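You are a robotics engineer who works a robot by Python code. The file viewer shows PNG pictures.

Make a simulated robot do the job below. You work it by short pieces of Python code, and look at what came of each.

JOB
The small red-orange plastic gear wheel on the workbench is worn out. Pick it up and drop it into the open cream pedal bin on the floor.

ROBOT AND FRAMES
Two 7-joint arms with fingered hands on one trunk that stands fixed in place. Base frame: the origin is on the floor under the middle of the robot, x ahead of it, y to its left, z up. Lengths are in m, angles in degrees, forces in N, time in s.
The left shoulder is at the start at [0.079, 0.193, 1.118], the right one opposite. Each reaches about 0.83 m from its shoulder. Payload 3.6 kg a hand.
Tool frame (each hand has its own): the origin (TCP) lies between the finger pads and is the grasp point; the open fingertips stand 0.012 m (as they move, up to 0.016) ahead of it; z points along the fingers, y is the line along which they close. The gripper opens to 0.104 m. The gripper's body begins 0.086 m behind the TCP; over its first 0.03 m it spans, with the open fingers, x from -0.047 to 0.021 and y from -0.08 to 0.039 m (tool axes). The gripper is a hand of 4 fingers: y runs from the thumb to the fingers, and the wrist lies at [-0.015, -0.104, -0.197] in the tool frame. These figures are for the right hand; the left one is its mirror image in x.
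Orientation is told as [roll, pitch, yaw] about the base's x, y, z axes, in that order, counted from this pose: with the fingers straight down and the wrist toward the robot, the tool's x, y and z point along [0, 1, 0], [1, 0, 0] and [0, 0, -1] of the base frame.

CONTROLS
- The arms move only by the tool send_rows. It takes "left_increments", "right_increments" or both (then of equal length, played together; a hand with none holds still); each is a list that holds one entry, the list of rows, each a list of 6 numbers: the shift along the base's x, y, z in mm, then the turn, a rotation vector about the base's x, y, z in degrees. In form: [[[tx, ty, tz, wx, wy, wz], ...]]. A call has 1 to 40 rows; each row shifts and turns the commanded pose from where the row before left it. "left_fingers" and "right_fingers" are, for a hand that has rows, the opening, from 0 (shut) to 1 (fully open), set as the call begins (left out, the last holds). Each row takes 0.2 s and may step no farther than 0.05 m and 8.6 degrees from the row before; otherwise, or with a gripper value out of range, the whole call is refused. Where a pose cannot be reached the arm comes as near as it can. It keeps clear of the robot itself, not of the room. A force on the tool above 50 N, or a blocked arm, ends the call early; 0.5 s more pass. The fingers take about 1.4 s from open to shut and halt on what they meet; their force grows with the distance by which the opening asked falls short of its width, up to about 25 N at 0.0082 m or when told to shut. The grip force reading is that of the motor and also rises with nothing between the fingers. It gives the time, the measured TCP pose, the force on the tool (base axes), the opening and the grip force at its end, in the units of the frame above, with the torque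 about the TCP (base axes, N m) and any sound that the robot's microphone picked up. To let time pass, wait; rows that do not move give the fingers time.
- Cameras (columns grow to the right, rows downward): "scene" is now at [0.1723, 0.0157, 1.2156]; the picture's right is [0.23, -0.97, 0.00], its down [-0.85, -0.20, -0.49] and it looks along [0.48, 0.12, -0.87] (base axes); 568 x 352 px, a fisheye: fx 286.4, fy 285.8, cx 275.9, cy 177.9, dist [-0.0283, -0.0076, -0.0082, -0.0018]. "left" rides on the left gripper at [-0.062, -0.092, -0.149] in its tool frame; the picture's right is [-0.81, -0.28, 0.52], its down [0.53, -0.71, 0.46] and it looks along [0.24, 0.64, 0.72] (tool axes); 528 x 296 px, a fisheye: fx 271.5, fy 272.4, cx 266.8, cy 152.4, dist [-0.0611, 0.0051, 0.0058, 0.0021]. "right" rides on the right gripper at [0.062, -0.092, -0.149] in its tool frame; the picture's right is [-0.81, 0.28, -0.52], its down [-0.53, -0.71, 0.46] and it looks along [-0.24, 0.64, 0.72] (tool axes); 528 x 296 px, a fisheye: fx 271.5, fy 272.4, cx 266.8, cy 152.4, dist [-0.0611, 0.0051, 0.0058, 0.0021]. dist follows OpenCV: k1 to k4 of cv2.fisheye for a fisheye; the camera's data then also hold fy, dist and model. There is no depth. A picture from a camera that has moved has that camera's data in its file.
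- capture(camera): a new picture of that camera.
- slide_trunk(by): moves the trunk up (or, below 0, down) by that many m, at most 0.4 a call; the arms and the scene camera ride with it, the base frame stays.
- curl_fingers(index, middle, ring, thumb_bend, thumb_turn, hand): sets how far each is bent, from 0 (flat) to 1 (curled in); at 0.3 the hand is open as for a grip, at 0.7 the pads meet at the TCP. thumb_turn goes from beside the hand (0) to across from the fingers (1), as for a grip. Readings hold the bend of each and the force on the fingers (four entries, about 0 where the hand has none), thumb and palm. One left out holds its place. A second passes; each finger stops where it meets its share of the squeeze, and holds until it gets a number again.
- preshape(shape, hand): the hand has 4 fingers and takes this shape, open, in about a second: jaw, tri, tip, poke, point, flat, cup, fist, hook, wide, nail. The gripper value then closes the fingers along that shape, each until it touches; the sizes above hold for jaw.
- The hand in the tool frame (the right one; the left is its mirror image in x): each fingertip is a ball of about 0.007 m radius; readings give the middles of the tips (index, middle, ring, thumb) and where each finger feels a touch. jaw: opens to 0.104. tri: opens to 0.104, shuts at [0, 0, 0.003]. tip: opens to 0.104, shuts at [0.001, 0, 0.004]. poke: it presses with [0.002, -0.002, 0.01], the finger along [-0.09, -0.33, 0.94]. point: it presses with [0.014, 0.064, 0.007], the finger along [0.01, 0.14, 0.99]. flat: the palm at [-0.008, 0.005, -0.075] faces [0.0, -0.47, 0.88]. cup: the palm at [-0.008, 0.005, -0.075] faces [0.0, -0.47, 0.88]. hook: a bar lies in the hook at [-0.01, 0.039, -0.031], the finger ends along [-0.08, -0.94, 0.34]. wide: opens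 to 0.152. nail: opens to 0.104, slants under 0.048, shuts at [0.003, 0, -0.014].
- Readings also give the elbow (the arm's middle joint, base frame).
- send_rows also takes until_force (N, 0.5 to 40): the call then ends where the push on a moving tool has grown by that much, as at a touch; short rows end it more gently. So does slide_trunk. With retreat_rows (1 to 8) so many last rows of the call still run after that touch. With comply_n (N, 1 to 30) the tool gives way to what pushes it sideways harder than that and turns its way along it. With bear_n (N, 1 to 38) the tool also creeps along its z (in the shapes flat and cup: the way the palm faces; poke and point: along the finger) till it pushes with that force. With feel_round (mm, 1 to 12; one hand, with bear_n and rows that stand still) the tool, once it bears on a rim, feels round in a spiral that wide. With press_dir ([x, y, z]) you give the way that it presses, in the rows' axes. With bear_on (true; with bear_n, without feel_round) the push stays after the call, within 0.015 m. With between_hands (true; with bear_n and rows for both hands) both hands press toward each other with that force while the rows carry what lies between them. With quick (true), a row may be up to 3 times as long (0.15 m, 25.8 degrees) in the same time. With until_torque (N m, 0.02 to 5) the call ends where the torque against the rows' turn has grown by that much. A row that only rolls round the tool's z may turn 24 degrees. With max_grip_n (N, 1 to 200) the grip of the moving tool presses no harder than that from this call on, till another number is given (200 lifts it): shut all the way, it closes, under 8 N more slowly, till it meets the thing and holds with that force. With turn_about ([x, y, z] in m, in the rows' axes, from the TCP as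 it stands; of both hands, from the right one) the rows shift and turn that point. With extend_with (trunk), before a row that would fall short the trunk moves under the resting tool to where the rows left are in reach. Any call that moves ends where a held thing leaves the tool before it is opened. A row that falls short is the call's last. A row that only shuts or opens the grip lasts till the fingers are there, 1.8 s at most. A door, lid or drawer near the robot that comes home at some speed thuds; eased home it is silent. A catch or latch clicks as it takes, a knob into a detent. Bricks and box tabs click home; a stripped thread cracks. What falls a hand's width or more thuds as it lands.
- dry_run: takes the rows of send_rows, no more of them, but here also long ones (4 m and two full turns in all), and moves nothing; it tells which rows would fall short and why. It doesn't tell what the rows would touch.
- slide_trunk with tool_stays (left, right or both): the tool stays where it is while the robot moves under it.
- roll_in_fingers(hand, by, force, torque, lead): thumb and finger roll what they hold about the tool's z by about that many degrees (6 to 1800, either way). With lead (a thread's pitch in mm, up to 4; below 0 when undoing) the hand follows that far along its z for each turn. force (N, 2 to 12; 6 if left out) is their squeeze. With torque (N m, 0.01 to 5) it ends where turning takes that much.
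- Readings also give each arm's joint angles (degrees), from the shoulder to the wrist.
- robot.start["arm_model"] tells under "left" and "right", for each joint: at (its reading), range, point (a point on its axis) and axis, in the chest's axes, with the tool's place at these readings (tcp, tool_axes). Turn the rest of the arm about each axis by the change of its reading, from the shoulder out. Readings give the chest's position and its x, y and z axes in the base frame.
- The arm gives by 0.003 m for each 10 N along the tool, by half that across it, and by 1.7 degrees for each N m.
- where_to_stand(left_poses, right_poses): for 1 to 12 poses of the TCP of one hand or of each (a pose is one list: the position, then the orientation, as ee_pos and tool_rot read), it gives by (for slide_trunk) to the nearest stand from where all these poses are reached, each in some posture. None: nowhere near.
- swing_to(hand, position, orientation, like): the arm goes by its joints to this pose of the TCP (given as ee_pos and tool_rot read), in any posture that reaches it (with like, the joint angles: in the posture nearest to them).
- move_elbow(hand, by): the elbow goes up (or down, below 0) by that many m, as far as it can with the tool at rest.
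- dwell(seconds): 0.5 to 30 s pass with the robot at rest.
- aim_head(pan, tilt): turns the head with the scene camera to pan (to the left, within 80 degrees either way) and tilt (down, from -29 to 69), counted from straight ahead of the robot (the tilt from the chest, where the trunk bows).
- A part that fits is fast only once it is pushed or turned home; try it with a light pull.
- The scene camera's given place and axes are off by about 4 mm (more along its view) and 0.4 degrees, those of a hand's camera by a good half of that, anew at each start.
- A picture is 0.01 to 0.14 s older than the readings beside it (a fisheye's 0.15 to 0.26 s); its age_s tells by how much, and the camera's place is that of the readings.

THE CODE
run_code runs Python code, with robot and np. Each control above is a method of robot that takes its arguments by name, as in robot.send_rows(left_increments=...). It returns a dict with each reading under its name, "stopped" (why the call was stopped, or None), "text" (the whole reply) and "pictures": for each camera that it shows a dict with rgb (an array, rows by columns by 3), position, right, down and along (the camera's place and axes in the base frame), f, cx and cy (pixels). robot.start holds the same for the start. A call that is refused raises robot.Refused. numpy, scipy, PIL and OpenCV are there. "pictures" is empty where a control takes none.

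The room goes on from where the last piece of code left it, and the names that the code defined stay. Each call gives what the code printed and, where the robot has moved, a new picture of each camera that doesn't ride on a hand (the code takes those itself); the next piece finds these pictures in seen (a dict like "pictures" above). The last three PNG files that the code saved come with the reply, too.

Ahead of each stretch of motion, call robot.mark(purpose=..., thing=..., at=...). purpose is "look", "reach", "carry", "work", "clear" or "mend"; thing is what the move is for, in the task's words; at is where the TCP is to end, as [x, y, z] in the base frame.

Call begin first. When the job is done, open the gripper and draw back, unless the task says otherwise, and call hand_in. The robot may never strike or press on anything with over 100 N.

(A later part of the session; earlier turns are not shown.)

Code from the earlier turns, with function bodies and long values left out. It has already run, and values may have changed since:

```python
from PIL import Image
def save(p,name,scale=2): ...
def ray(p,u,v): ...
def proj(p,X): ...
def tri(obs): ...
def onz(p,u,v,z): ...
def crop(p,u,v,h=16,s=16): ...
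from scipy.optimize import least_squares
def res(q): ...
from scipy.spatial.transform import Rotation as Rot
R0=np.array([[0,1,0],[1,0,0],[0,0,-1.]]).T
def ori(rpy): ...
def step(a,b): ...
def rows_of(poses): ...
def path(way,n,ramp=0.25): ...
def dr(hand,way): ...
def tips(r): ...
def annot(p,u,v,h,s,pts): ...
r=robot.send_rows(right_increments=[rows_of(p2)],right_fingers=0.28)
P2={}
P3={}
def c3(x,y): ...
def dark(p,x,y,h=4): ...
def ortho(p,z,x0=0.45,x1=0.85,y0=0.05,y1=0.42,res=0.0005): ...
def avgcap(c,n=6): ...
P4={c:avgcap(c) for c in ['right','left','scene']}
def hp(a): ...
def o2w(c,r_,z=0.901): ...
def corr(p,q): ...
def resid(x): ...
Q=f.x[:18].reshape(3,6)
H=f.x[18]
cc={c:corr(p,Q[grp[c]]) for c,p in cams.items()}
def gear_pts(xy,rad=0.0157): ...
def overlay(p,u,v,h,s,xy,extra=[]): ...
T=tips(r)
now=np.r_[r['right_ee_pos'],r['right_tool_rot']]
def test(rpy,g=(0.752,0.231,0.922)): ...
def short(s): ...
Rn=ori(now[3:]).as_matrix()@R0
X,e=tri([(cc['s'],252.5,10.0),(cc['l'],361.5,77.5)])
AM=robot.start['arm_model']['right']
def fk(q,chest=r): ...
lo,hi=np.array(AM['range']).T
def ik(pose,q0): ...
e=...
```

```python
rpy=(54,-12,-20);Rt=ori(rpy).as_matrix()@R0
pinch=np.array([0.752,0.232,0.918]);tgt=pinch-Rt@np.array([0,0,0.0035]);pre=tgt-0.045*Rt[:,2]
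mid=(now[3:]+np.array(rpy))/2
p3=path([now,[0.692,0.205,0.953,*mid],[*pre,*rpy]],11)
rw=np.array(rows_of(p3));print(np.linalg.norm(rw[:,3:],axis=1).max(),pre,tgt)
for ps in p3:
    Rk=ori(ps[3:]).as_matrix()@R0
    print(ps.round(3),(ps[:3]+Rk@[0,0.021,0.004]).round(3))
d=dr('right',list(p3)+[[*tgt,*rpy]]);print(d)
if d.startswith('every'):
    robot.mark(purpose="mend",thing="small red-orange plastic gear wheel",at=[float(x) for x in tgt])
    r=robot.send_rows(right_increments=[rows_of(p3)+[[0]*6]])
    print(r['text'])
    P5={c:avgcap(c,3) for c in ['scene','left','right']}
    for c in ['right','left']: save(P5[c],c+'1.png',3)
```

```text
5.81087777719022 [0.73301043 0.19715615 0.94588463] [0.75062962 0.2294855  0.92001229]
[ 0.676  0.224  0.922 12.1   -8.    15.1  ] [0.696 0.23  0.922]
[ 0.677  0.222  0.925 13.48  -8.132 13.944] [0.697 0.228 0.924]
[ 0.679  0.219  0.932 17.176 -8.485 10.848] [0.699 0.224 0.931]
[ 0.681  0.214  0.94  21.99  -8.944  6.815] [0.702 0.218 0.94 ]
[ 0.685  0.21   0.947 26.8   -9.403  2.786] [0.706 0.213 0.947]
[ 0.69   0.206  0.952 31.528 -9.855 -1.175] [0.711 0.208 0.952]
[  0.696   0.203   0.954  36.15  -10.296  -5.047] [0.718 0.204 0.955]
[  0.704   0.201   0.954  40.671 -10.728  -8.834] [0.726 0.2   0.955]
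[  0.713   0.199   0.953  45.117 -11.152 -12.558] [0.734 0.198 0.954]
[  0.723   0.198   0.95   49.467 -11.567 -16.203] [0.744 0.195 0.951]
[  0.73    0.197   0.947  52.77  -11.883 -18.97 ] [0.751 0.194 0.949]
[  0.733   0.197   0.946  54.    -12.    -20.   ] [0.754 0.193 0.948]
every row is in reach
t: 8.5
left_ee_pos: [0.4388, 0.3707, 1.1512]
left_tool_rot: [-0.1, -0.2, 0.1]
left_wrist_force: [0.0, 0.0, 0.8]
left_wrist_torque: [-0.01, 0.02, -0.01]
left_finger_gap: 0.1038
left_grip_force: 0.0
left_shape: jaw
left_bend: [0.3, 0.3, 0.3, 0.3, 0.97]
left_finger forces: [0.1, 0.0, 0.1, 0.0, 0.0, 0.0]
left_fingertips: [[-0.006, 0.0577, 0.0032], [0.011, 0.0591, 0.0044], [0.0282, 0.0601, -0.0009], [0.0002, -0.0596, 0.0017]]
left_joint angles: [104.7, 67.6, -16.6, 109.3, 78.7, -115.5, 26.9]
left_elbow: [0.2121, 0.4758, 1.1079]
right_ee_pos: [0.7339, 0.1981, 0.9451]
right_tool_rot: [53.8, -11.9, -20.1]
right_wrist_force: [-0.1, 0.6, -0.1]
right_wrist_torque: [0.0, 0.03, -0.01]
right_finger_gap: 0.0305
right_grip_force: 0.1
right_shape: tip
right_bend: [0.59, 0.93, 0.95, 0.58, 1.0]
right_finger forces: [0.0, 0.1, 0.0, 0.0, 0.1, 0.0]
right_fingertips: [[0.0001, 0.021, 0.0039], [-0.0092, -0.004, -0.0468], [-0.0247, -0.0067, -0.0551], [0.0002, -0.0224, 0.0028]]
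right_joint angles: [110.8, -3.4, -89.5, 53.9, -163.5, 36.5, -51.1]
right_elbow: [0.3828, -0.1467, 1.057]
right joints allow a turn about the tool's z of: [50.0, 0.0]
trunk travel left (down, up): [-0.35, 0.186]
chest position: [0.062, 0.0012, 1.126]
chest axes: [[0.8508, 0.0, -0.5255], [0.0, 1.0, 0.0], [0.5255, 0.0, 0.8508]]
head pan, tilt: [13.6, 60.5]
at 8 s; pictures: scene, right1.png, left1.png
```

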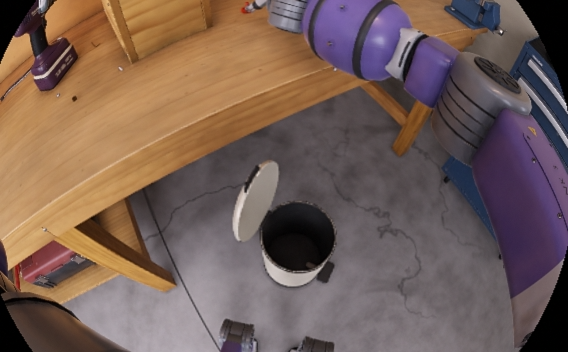

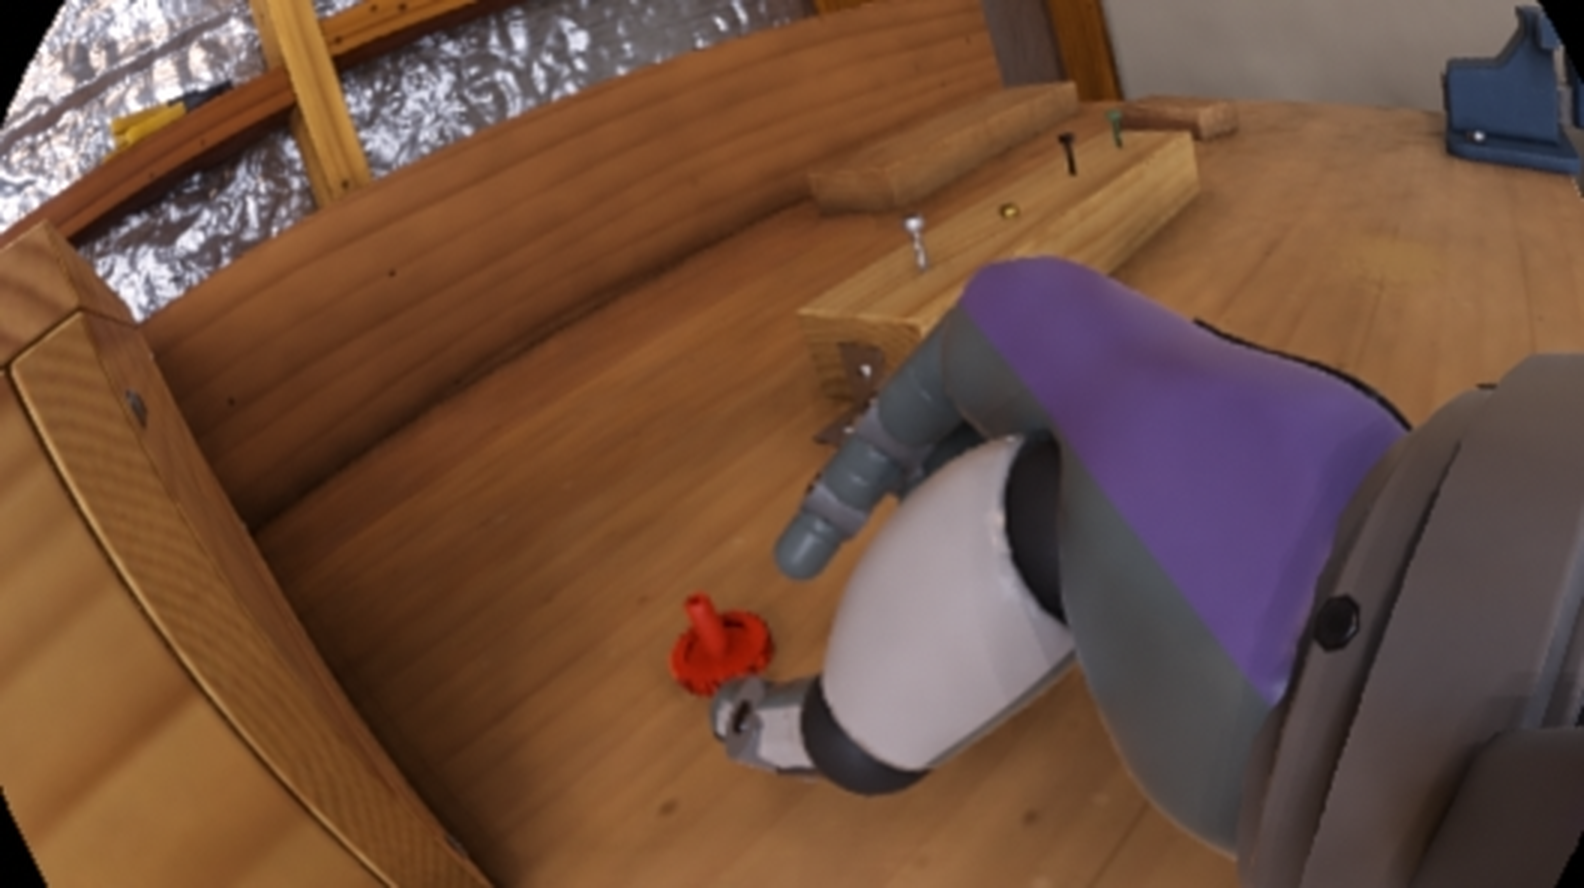

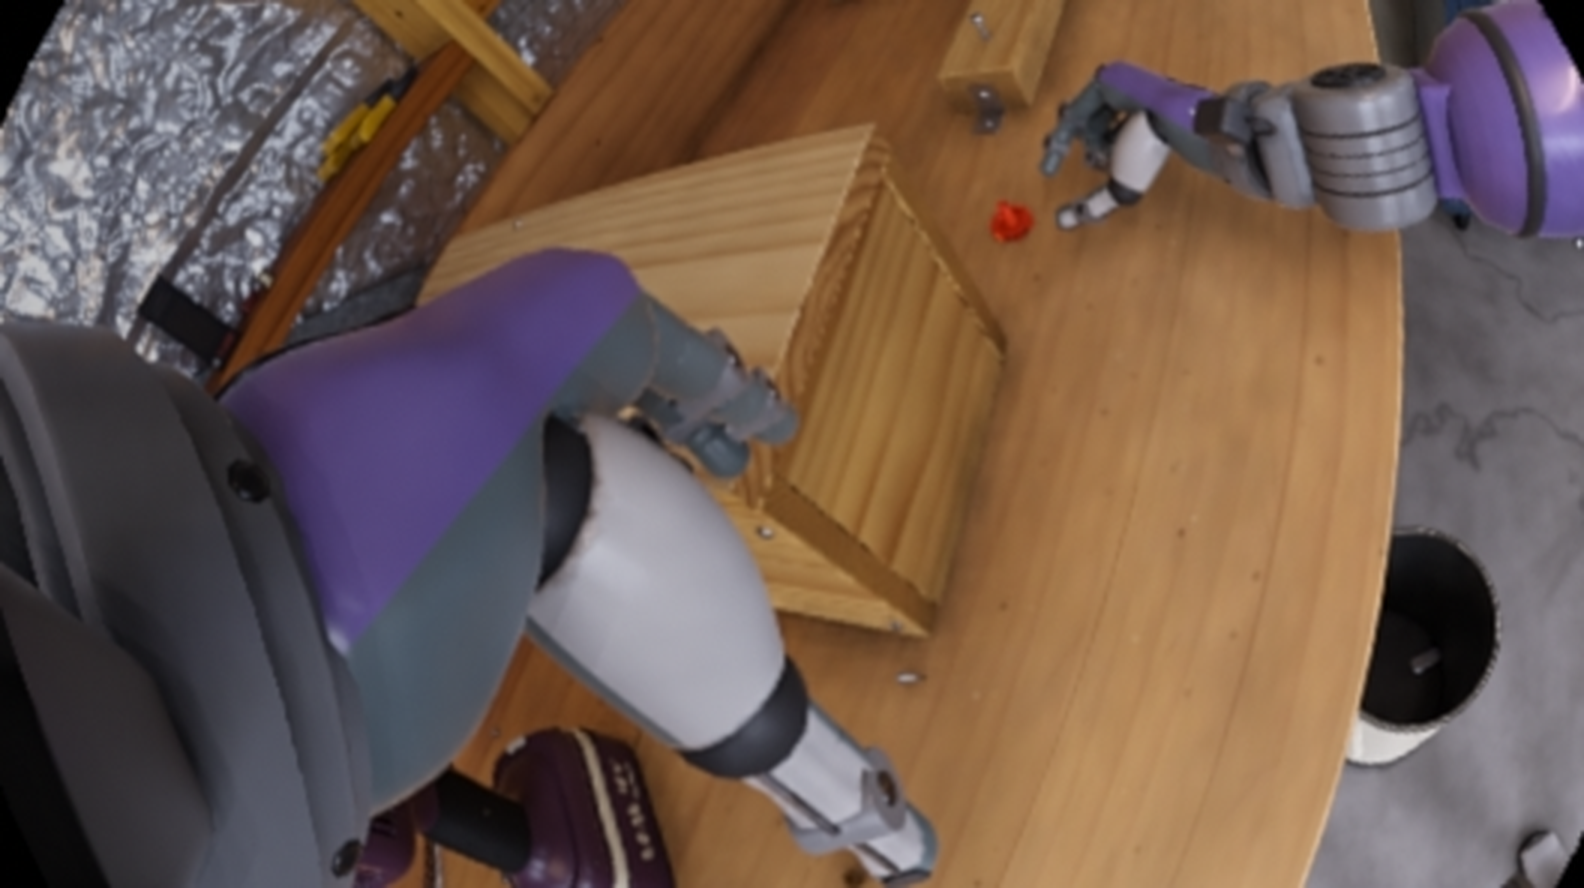

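```python
c5={'r':corr(P5['right'],Q[0]),'l':corr(P5['left'],Q[1]),'s':corr(P5['scene'],Q[2])}
def redc(p,u,v,h=22):
    a=p['rgb'].astype(float);v0=max(0,v-h);s=a[v0:v+h,u-h:u+h]
    m=(s[...,1]/(s[...,0]+1)<0.36)&(s[...,0]>70);yy,xx=np.nonzero(m)
    return np.round([xx.mean()+u-h,yy.mean()+v0,len(xx)],2)
for k in range(3):
    rr=robot.capture(camera='right');print(rr.get('t'),rr['pictures']['right']['age_s'],redc(rr['pictures']['right'],240,215))
for nm,PP in [('2',P2),('3',P3),('4',P4),('5',P5)]: print(nm,redc(PP['left'],338,76),PP['left']['position'],PP['left']['age_s'])
a=onz(c5['r'],*c3(699,603),H+.024);b=onz(c5['r'],*c3(720,648),H+.005);print(a,b,onz(c5['l'],*c3(1011,221),H+.005))
xy=b[:2]
T=tips(r);ex=[(T[0],.007,'lime'),(T[3],.007,'lime')]
ims=[overlay(c5['r'],244,210,36,8,xy,ex),overlay(c5['l'],344,68,24,12,xy,ex),overlay(c5['s'],248,12,12,24,xy,ex)]
W=Image.new('RGB',(576*3,576))
for i,m in enumerate(ims):W.paste(m,(576*i,0))
W.save('gear.png')
crop(P5['right'],240,215,24,20).save('a.png')
```

```text
None 0.19 [239.38 215.34 733.  ]
None 0.19 [239.37 215.4  731.  ]
None 0.19 [239.37 215.33 732.  ]
2 [340.33  79.93  83.  ] [0.3458 0.3068 1.3002] 0.183
3 [340.38  79.89  81.  ] [0.3458 0.3068 1.3002] 0.183
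4 [340.29  79.98  82.  ] [0.3458 0.3068 1.3002] 0.183
5 [336.82  73.66 121.  ] [0.3457 0.3068 1.3004] 0.168
[0.77305771 0.23171941 0.92446701] [0.77357577 0.2322458  0.90546701] [0.77387295 0.23157756 0.90546701]
origin 208 174
origin 320 44
origin 236 0
origin 216 191
at 8 s; pictures: gear.png, a.png
```

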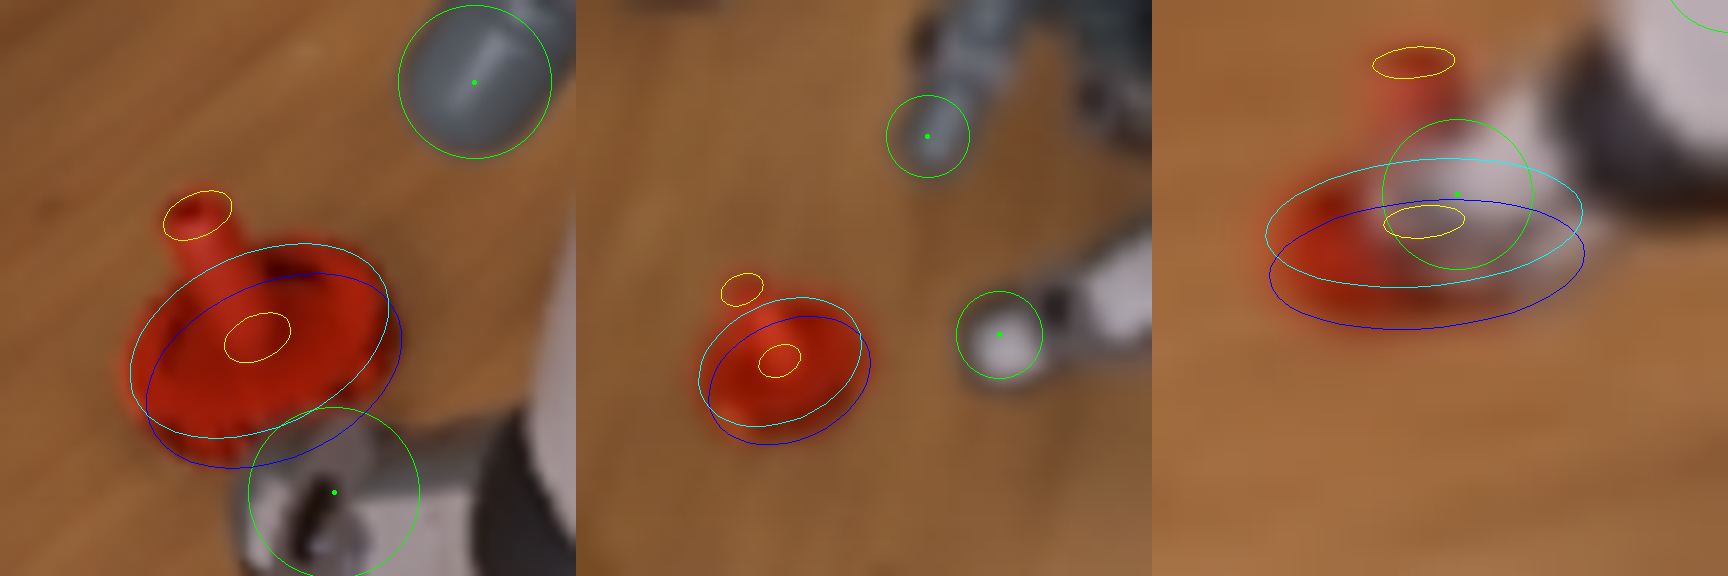

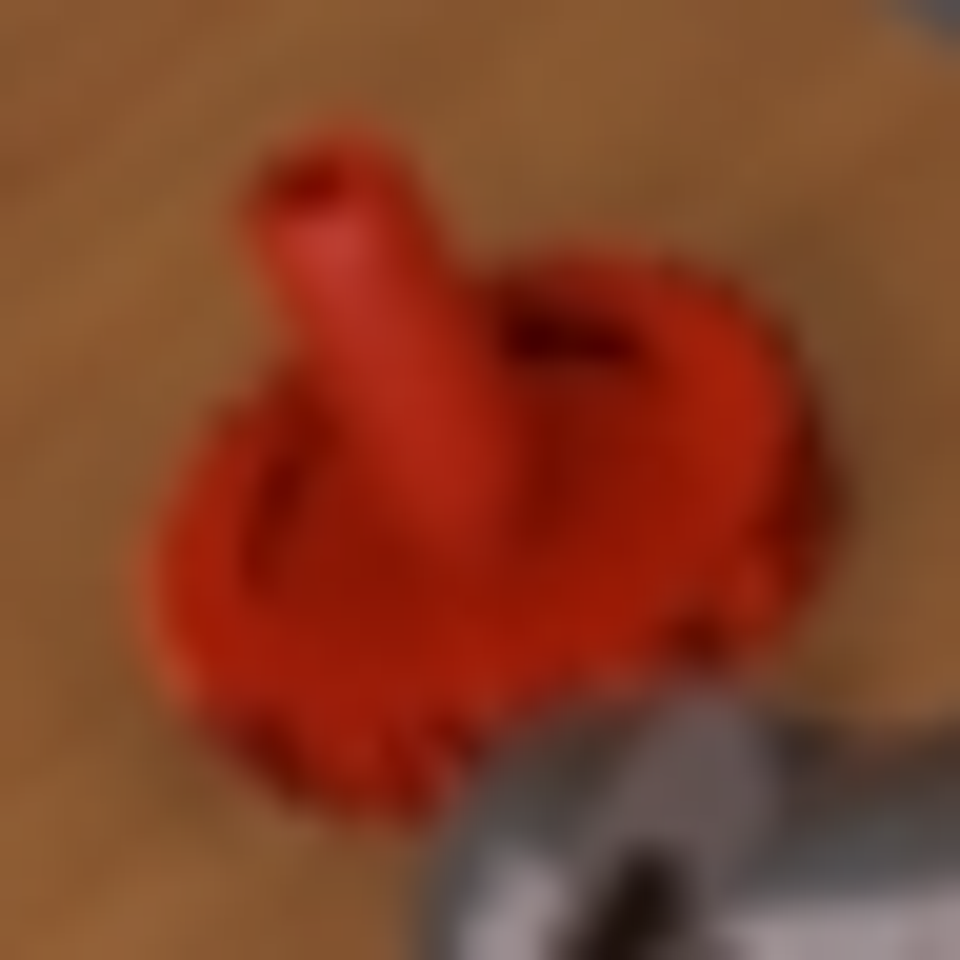

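```python
now=np.r_[r['right_ee_pos'],r['right_tool_rot']]
pinch=np.array([0.7735,0.2321,0.918])
for rp in [(54,-12,-20),(58,-12,-25),(60,-15,-25),(55,-18,-20),(55,-22,-18),(50,-20,-15),(62,-18,-25),(50,-12,-20),(45,-15,-15)]:
    Rt=ori(rp).as_matrix()@R0;g=pinch-0.0035*Rt[:,2]
    s=dr('right',[now,[*(g-0.02*Rt[:,2]),*rp],[*g,*rp]])
    print(rp,s.replace('right hand would fall short:','').replace('(1 is at the shoulder)','')[:150],robot.where_to_stand(right_poses=[[*map(float,g),*rp],[*map(float,g+[0.004,0.003,0]),*rp]])['text'])
```

```text
(54, -12, -20)  row 2 (row 2: joint 2 at its end ; short by 0.012 m and 0.0 degrees; the last pose is in reach with the trunk moved by -0.05 m; with extend_with the  by: None
(58, -12, -25)  row 2 (row 2: joint 2 at its end ; short by 0.01 m and 0.0 degrees; the last pose is in reach with the trunk moved by -0.05 m; with extend_with the r by: -0.2
(60, -15, -25)  row 2 (row 2: joint 2 at its end ; short by 0.01 m and 0.0 degrees; the last pose is in reach with the trunk moved by -0.05 m; with extend_with the r by: -0.2
(55, -18, -20)  row 2 (row 2: joint 2 at its end ; short by 0.01 m and 0.0 degrees; the last pose is in reach with the trunk moved by -0.05 m; with extend_with the r by: -0.2
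(55, -22, -18)  row 2 (row 2: joint 2, 3, 5 at its end ; short by 0.02 m and 1.0 degrees; the last pose is in reach with the trunk moved by -0.05 m; with extend_with by: -0.3
(50, -20, -15)  row 2 (row 2: joint 2 at its end ; short by 0.012 m and 0.0 degrees; the last pose is in reach with the trunk moved by -0.05 m; with extend_with the  by: -0.2
(62, -18, -25)  row 2 (row 2: joint 2, 3, 5 at its end ; short by 0.02 m and 1.0 degrees; the last pose is in reach with the trunk moved by -0.05 m; with extend_with by: -0.3
(50, -12, -20)  row 2 (row 2: joint 2 at its end ; short by 0.016 m and 0.0 degrees; the last pose is in reach with the trunk moved by -0.05 m; with extend_with the  by: None
(45, -15, -15)  row 2 (row 2: joint 2 at its end ; short by 0.02 m and 0.0 degrees; the last pose is in reach with the trunk moved by -0.1 m; with extend_with the ro by: None
at 8 s; pictures: scene
```

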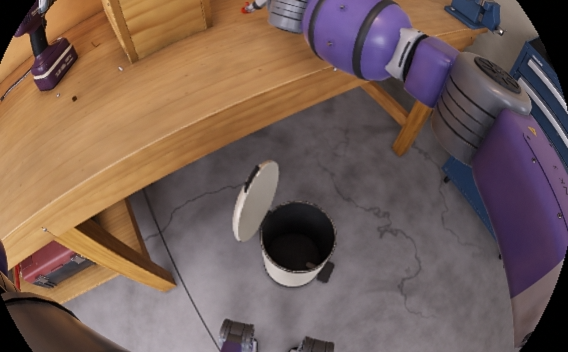

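```python
rpy=(54,-12,-20);Rt=ori(rpy).as_matrix()@R0;tgt=pinch-0.0035*Rt[:,2]
robot.mark(purpose="reach",thing="small red-orange plastic gear wheel",at=[float(x) for x in tgt])
r=robot.slide_trunk(by=-0.09,tool_stays="both")
print(r['text'])
P6={c:avgcap(c,3) for c in ['scene','left','right']}
for c in ['right','left']: save(P6[c],c+'1.png',3)
now=np.r_[r['right_ee_pos'],r['right_tool_rot']]
for rp in [(54,-12,-20),(54,-10,-20),(56,-12,-22),(56,-9,-24),(52,-10,-20)]:
    Rk=ori(rp).as_matrix()@R0;out=[]
    for m in [0,0.005,0.01]:
        g=pinch-0.0035*Rk[:,2]+m*np.array([.85,.52,0])
        out.append(short(dr('right',[now,[*(g-0.02*Rk[:,2]),*rp],[*g,*rp]]))[:62])
    print(rp,out)
```

```text
t: 10.5
left_ee_pos: [0.4388, 0.37, 1.1518]
left_tool_rot: [-0.1, -0.2, 0.0]
left_wrist_force: [1.4, -0.6, 0.0]
left_wrist_torque: [0.01, 0.01, 0.04]
left_finger_gap: 0.1038
left_grip_force: 0.1
left_shape: jaw
left_bend: [0.3, 0.3, 0.3, 0.3, 0.97]
left_finger forces: [0.0, 0.0, 0.0, 0.0, 0.0, 0.0]
left_fingertips: [[-0.006, 0.0577, 0.0032], [0.011, 0.0591, 0.0044], [0.0282, 0.0601, -0.0009], [0.0002, -0.0596, 0.0017]]
left_joint angles: [150.6, 68.6, -53.3, 96.9, 88.1, -115.3, 26.4]
left_elbow: [0.2126, 0.4753, 1.1024]
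right_ee_pos: [0.7343, 0.1964, 0.9465]
right_tool_rot: [53.7, -11.8, -20.1]
right_wrist_force: [0.1, 0.2, -0.9]
right_wrist_torque: [-0.03, -0.01, -0.01]
right_finger_gap: 0.0305
right_grip_force: 0.1
right_shape: tip
right_bend: [0.59, 0.93, 0.95, 0.58, 1.0]
right_finger forces: [0.1, 0.1, 0.0, 0.0, 0.1, 0.0]
right_fingertips: [[0.0001, 0.021, 0.0039], [-0.0092, -0.004, -0.0468], [-0.0247, -0.0067, -0.0551], [0.0002, -0.0224, 0.0028]]
right_joint angles: [123.0, -0.1, -85.7, 63.5, -153.8, 45.3, -57.6]
right_elbow: [0.4077, -0.1643, 1.0154]
trunk travel left (down, up): [-0.26, 0.276]
chest position: [0.0778, 0.0, 1.0434]
chest axes: [[0.8063, 0.0, -0.5915], [0.0, 1.0, 0.0], [0.5915, 0.0, 0.8063]]
head pan, tilt: [13.6, 60.5]
(54, -12, -20) ['every row is in reach', 'every row is in reach', 'every row is in reach']
(54, -10, -20) ['every row is in reach', 'every row is in reach', 'every row is in reach']
(56, -12, -22) ['every row is in reach', 'every row is in reach', 'every row is in reach']
(56, -9, -24) ['every row is in reach', 'every row is in reach', 'every row is in reach']
(52, -10, -20) ['every row is in reach', 'every row is in reach', " row 2 (row 2: the arm would meet the robot's body; short by 0"]
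at 10 s; pictures: scene, right1.png, left1.png
```

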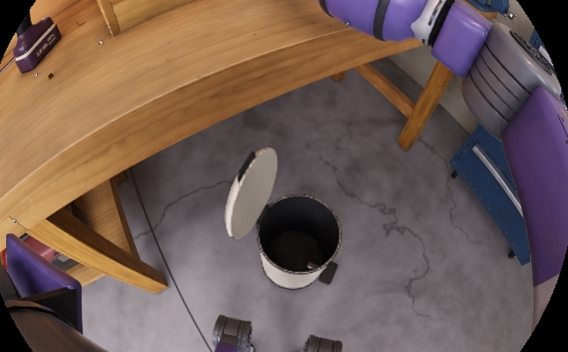

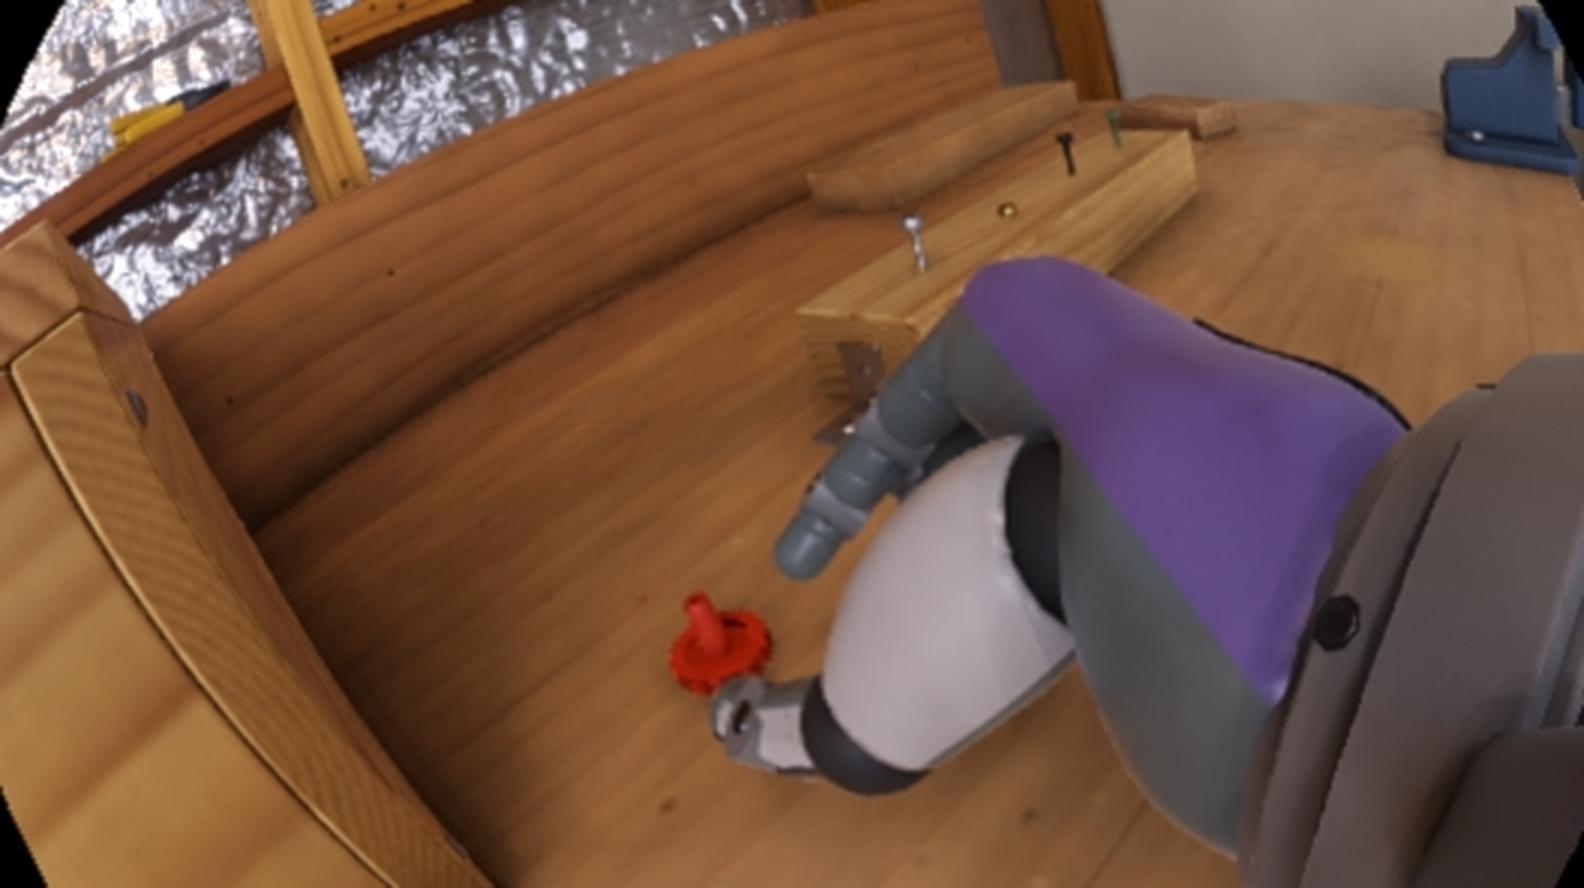

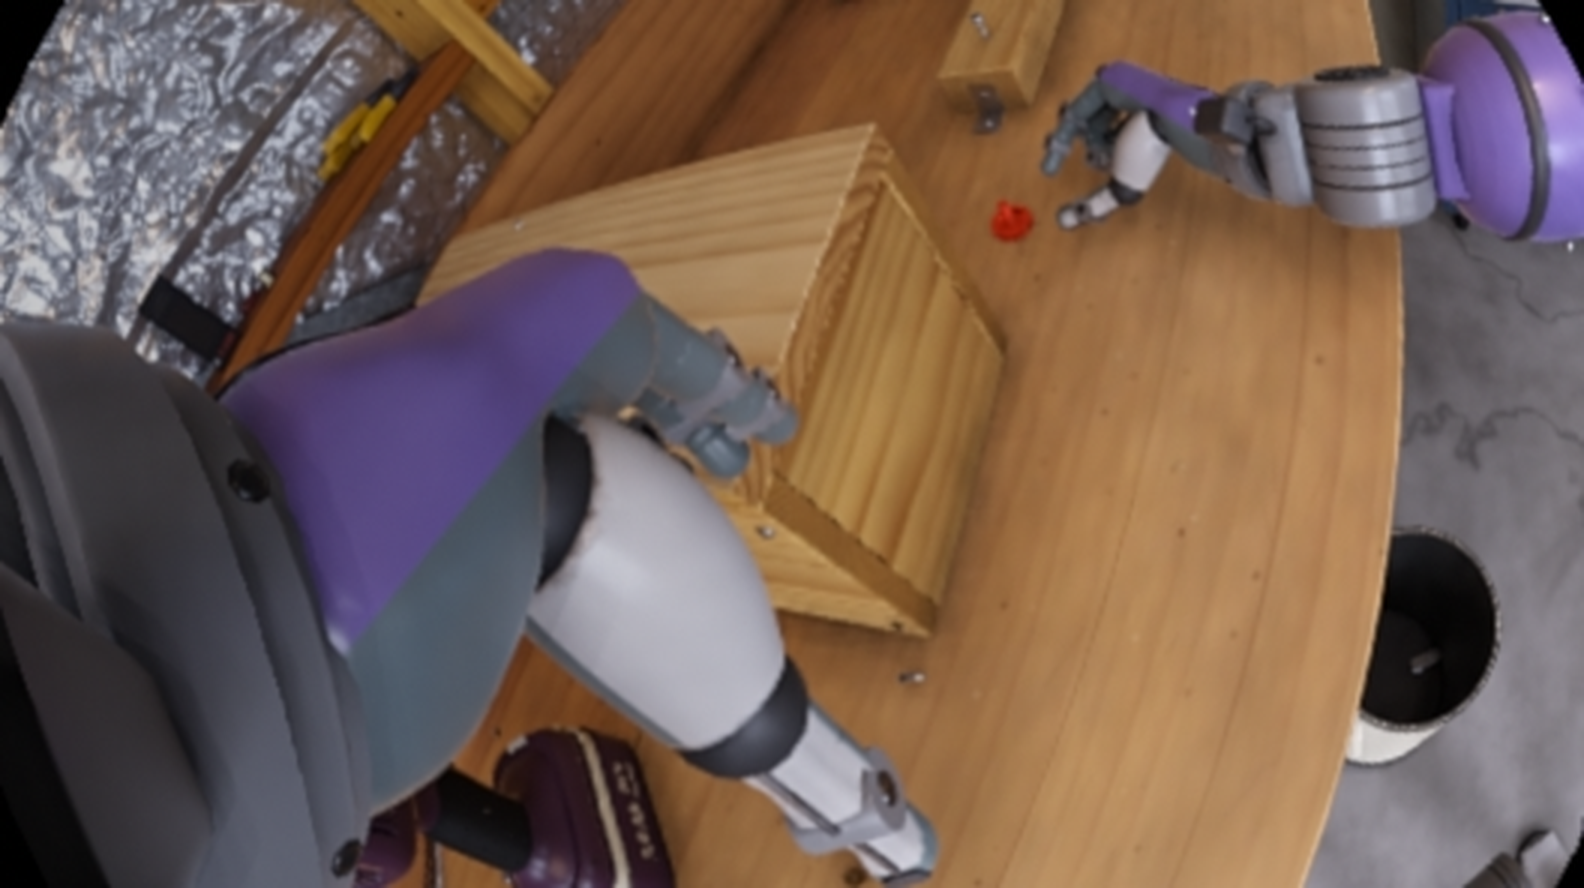

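```python
c6={'r':corr(P6['right'],Q[0]),'l':corr(P6['left'],Q[1])}
dpx=redc(P6['right'],240,215)[:2]-redc(P5['right'],240,215)[:2]
a=onz(c6['r'],*(np.array(c3(699,603))+dpx),H+.024);b=onz(c6['r'],*(np.array(c3(720,648))+dpx),H+.005);print(a,b)
pinch=np.array([0.7738,0.2315,0.9182])
rpy=(54,-10,-20);Rt=ori(rpy).as_matrix()@R0;tgt=pinch-0.0035*Rt[:,2]
p4=path([now,[*(tgt-0.022*Rt[:,2]+[0,0,0.002]),*rpy],[*tgt,*rpy]],8,ramp=0.45)
print(p4.round(4))
robot.mark(purpose="reach",thing="small red-orange plastic gear wheel",at=[float(x) for x in tgt])
r=robot.send_rows(right_increments=[rows_of(p4)+[[0]*6]])
print(tgt,r['stopped'],r['right_ee_pos'],r['right_tool_rot'],r['right_wrist_force'],r['right_finger_gap'],r['right_finger forces'],r['right_joint angles'])
P7={c:avgcap(c,3) for c in ['left','right']}
c7={'r':corr(P7['right'],Q[0]),'l':corr(P7['left'],Q[1])}
T=tips(r);print(T);ex=[(T[0],.007,'lime'),(T[3],.007,'lime')]
overlay(c7['r'],262,214,48,10,pinch[:2],ex).save('a.png')
overlay(c7['l'],340,70,28,16,pinch[:2],ex).save('b.png')
```

```text
[0.77481862 0.23069987 0.92446701] [0.77539304 0.23123257 0.90546701]
[[  0.7343   0.1964   0.9465  53.7    -11.8    -20.1   ]
 [  0.7366   0.1973   0.946   53.7256 -11.6463 -20.0915]
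 [  0.743    0.2      0.9444  53.7964 -11.2219 -20.0679]
 [  0.7518   0.2041   0.9418  53.8902 -10.6591 -20.0366]
 [  0.7603   0.2094   0.938   53.9707 -10.1757 -20.0098]
 [  0.7665   0.2158   0.9325  54.0106  -9.9366 -19.9965]
 [  0.77     0.2224   0.9264  54.0124  -9.9254 -19.9959]
 [  0.7719   0.2272   0.9219  54.0038  -9.9772 -19.9987]
 [  0.7725   0.229    0.9202  54.     -10.     -20.    ]]
[0.77249586 0.22896139 0.92022599] None [0.7718, 0.2305, 0.9186] [54.3, -9.9, -19.9] [-0.2, -0.8, -0.2] 0.0305 [0.0, 0.0, 0.1, 0.0, 0.0, 0.0] [122.8, -15.8, -90.1, 31.7, -141.8, 29.4, -66.9]
[[0.79270469 0.22636292 0.92004859]
 [0.75012404 0.19221808 0.93745543]
 [0.74350202 0.17782762 0.92936264]
 [0.75210276 0.24017265 0.9132992 ]]
origin 214 166
origin 312 42
at 12 s; pictures: scene, a.png, b.png
```

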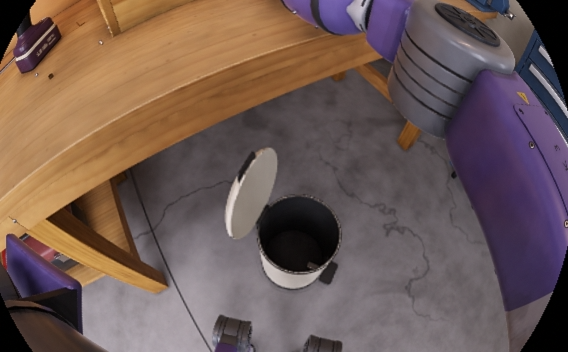

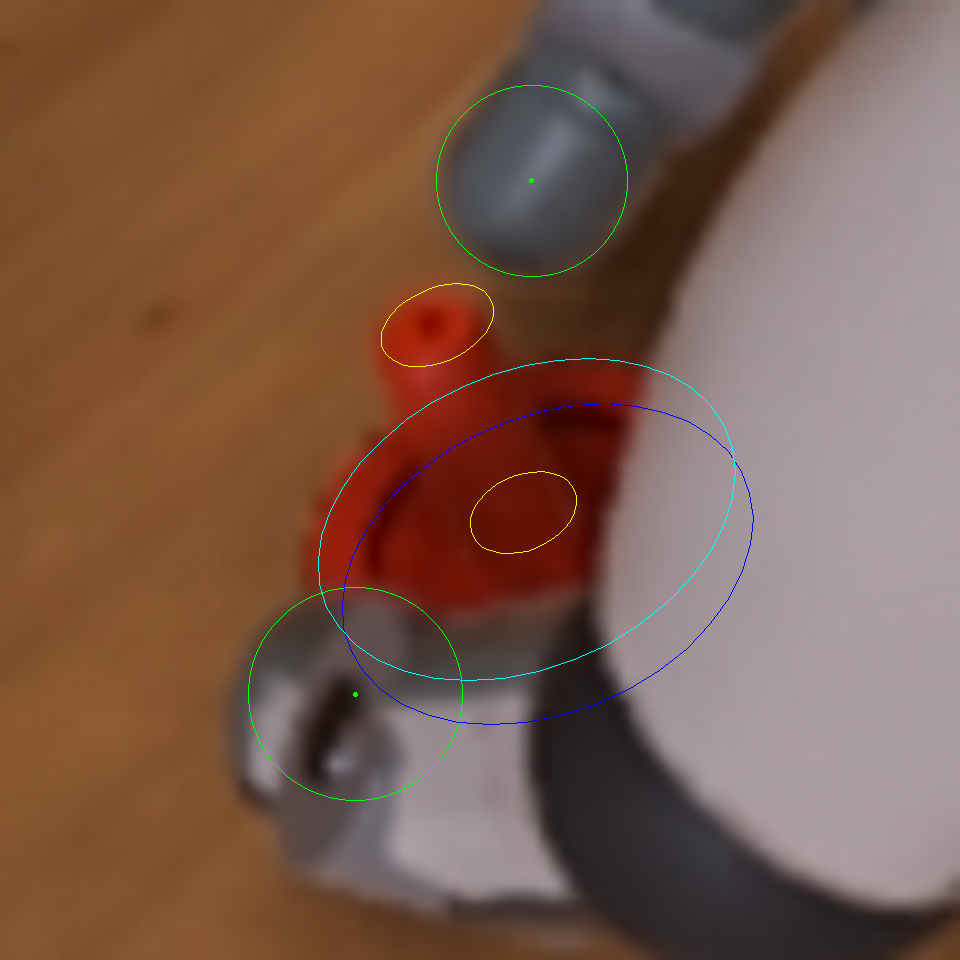

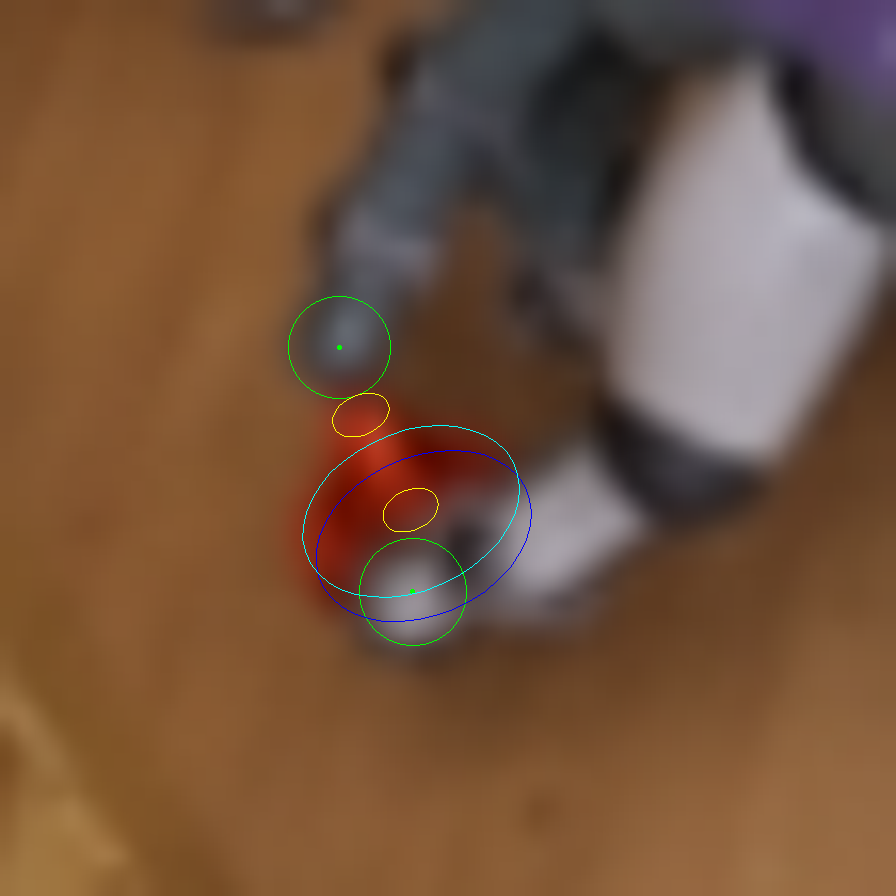

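```python
robot.mark(purpose="reach",thing="small red-orange plastic gear wheel",at=[0.772,0.2303,0.9196])
r=robot.send_rows(right_increments=[[[0.3,-0.2,1.0,0,0,0],[0]*6]],right_fingers=0.0,max_grip_n=7)
print('\n'.join(l for l in r['text'].split('\n') if not l.startswith('left')))
P8={c:avgcap(c,2) for c in ['left','right']}
c8={'r':corr(P8['right'],Q[0]),'l':corr(P8['left'],Q[1])}
T=tips(r);print(T);ex=[(T[0],.007,'lime'),(T[3],.007,'lime')]
annot(c8['r'],262,214,48,10,ex).save('a.png')
annot(c8['l'],340,70,28,16,ex).save('b.png')
```

```text
t: 13.3
right_ee_pos: [0.7726, 0.2302, 0.9182]
right_tool_rot: [54.4, -9.9, -19.9]
right_wrist_force: [-0.1, 0.4, 0.0]
right_wrist_torque: [-0.01, 0.0, 0.01]
right_finger_gap: 0.0165
right_grip_force: 0.0
right_shape: tip
right_bend: [0.65, 0.93, 0.95, 0.62, 1.0]
right_finger forces: [0.1, 0.0, 0.1, 0.0, 0.0, 0.1]
right_fingertips: [[0.0006, 0.0123, 0.0045], [-0.0092, -0.004, -0.0468], [-0.0247, -0.0067, -0.0551], [-0.0004, -0.0151, 0.0028]]
right_joint angles: [122.9, -15.5, -90.1, 32.1, -141.9, 29.6, -66.7]
right_elbow: [0.3898, -0.0813, 1.0169]
right joints allow a turn about the tool's z of: [10.0, -40.0]
trunk travel left (down, up): [-0.26, 0.276]
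chest position: [0.0778, 0.0, 1.0433]
chest axes: [[0.8063, 0.0, -0.5915], [0.0, 1.0, 0.0], [0.5915, 0.0, 0.8063]]
head pan, tilt: [13.6, 60.5]
[[0.78570226 0.22971981 0.91821478]
 [0.75092452 0.19188115 0.93698083]
 [0.74431156 0.17750181 0.9288609 ]
 [0.75962483 0.23707057 0.9136778 ]]
origin 214 166
origin 312 42
at 13 s; pictures: scene, a.png, b.png
```

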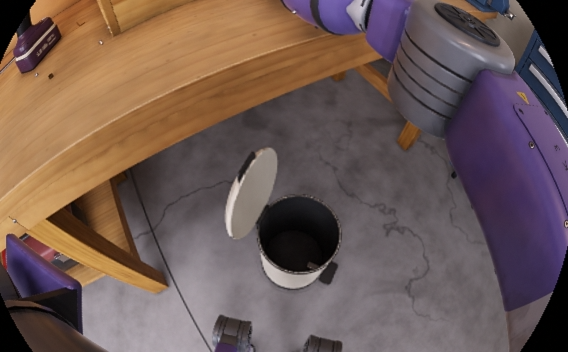

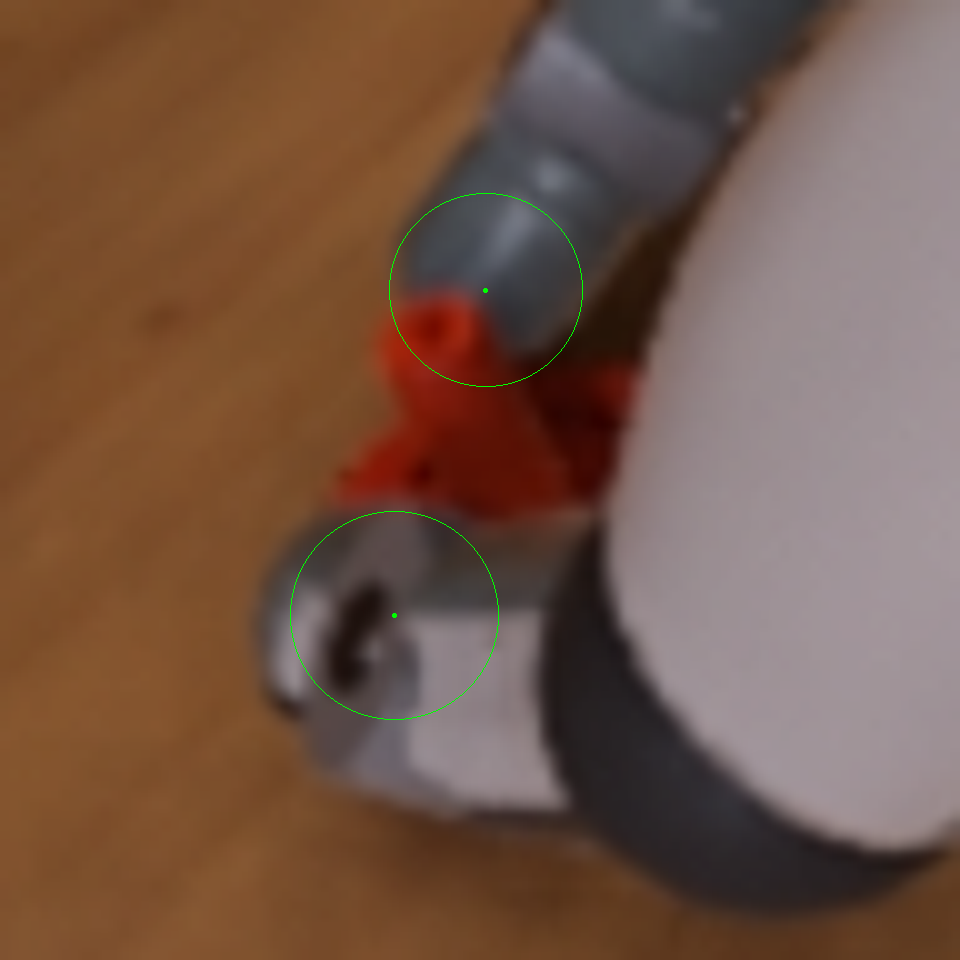

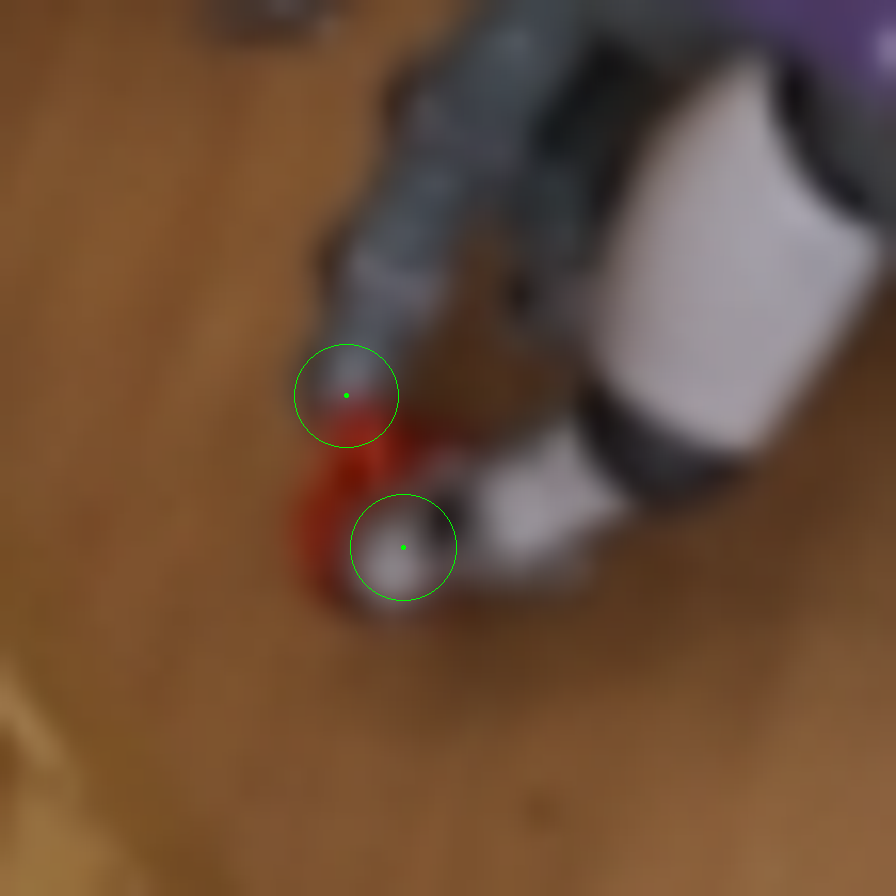

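```python
r=robot.send_rows(right_increments=[[[0]*6]],right_fingers=0.0,max_grip_n=7)
def show(r): print('\n'.join(l for l in r['text'].split('\n') if not l.startswith('left')))
show(r)
P8={c:avgcap(c,2) for c in ['left','right']}
c8={'r':corr(P8['right'],Q[0]),'l':corr(P8['left'],Q[1])}
T=tips(r);print(T);ex=[(T[0],.007,'lime'),(T[3],.007,'lime')]
annot(c8['r'],262,214,48,10,ex).save('a.png')
annot(c8['l'],340,70,28,16,ex).save('b.png')
```

```text
t: 14.1
right_ee_pos: [0.7727, 0.2301, 0.9182]
right_tool_rot: [54.4, -9.9, -19.9]
right_wrist_force: [0.1, 0.2, -0.9]
right_mean force: [-0.05, 0.02, -0.03]
right_wrist_torque: [0.02, 0.03, -0.02]
right_finger_gap: 0.0
right_grip_force: 3.1
right_shape: tip
right_bend: [0.68, 0.93, 0.95, 0.7, 1.0]
right_finger forces: [0.5, 0.0, 0.0, 0.1, 0.0, 0.0]
right_fingertips: [[0.0018, 0.0037, 0.0035], [-0.0092, -0.004, -0.0468], [-0.0247, -0.0067, -0.0551], [0.0002, -0.0085, 0.002]]
right_touch: [[-0.0007, 0.0057, -0.0149], -, -, -]
right_joint angles: [122.9, -15.5, -90.1, 32.1, -141.9, 29.6, -66.8]
right_elbow: [0.3898, -0.0813, 1.0169]
right joints allow a turn about the tool's z of: [10.0, -40.0]
trunk travel left (down, up): [-0.26, 0.276]
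chest position: [0.0778, 0.0, 1.0433]
chest axes: [[0.8063, 0.0, -0.5915], [0.0, 1.0, 0.0], [0.5915, 0.0, 0.8063]]
head pan, tilt: [13.6, 60.5]
[[0.77754536 0.23248694 0.91827083]
 [0.75102452 0.19178115 0.93698083]
 [0.74441156 0.17740181 0.9288609 ]
 [0.76558164 0.2345301  0.91575189]]
origin 214 166
origin 312 42
at 14 s; pictures: scene, a.png, b.png
```

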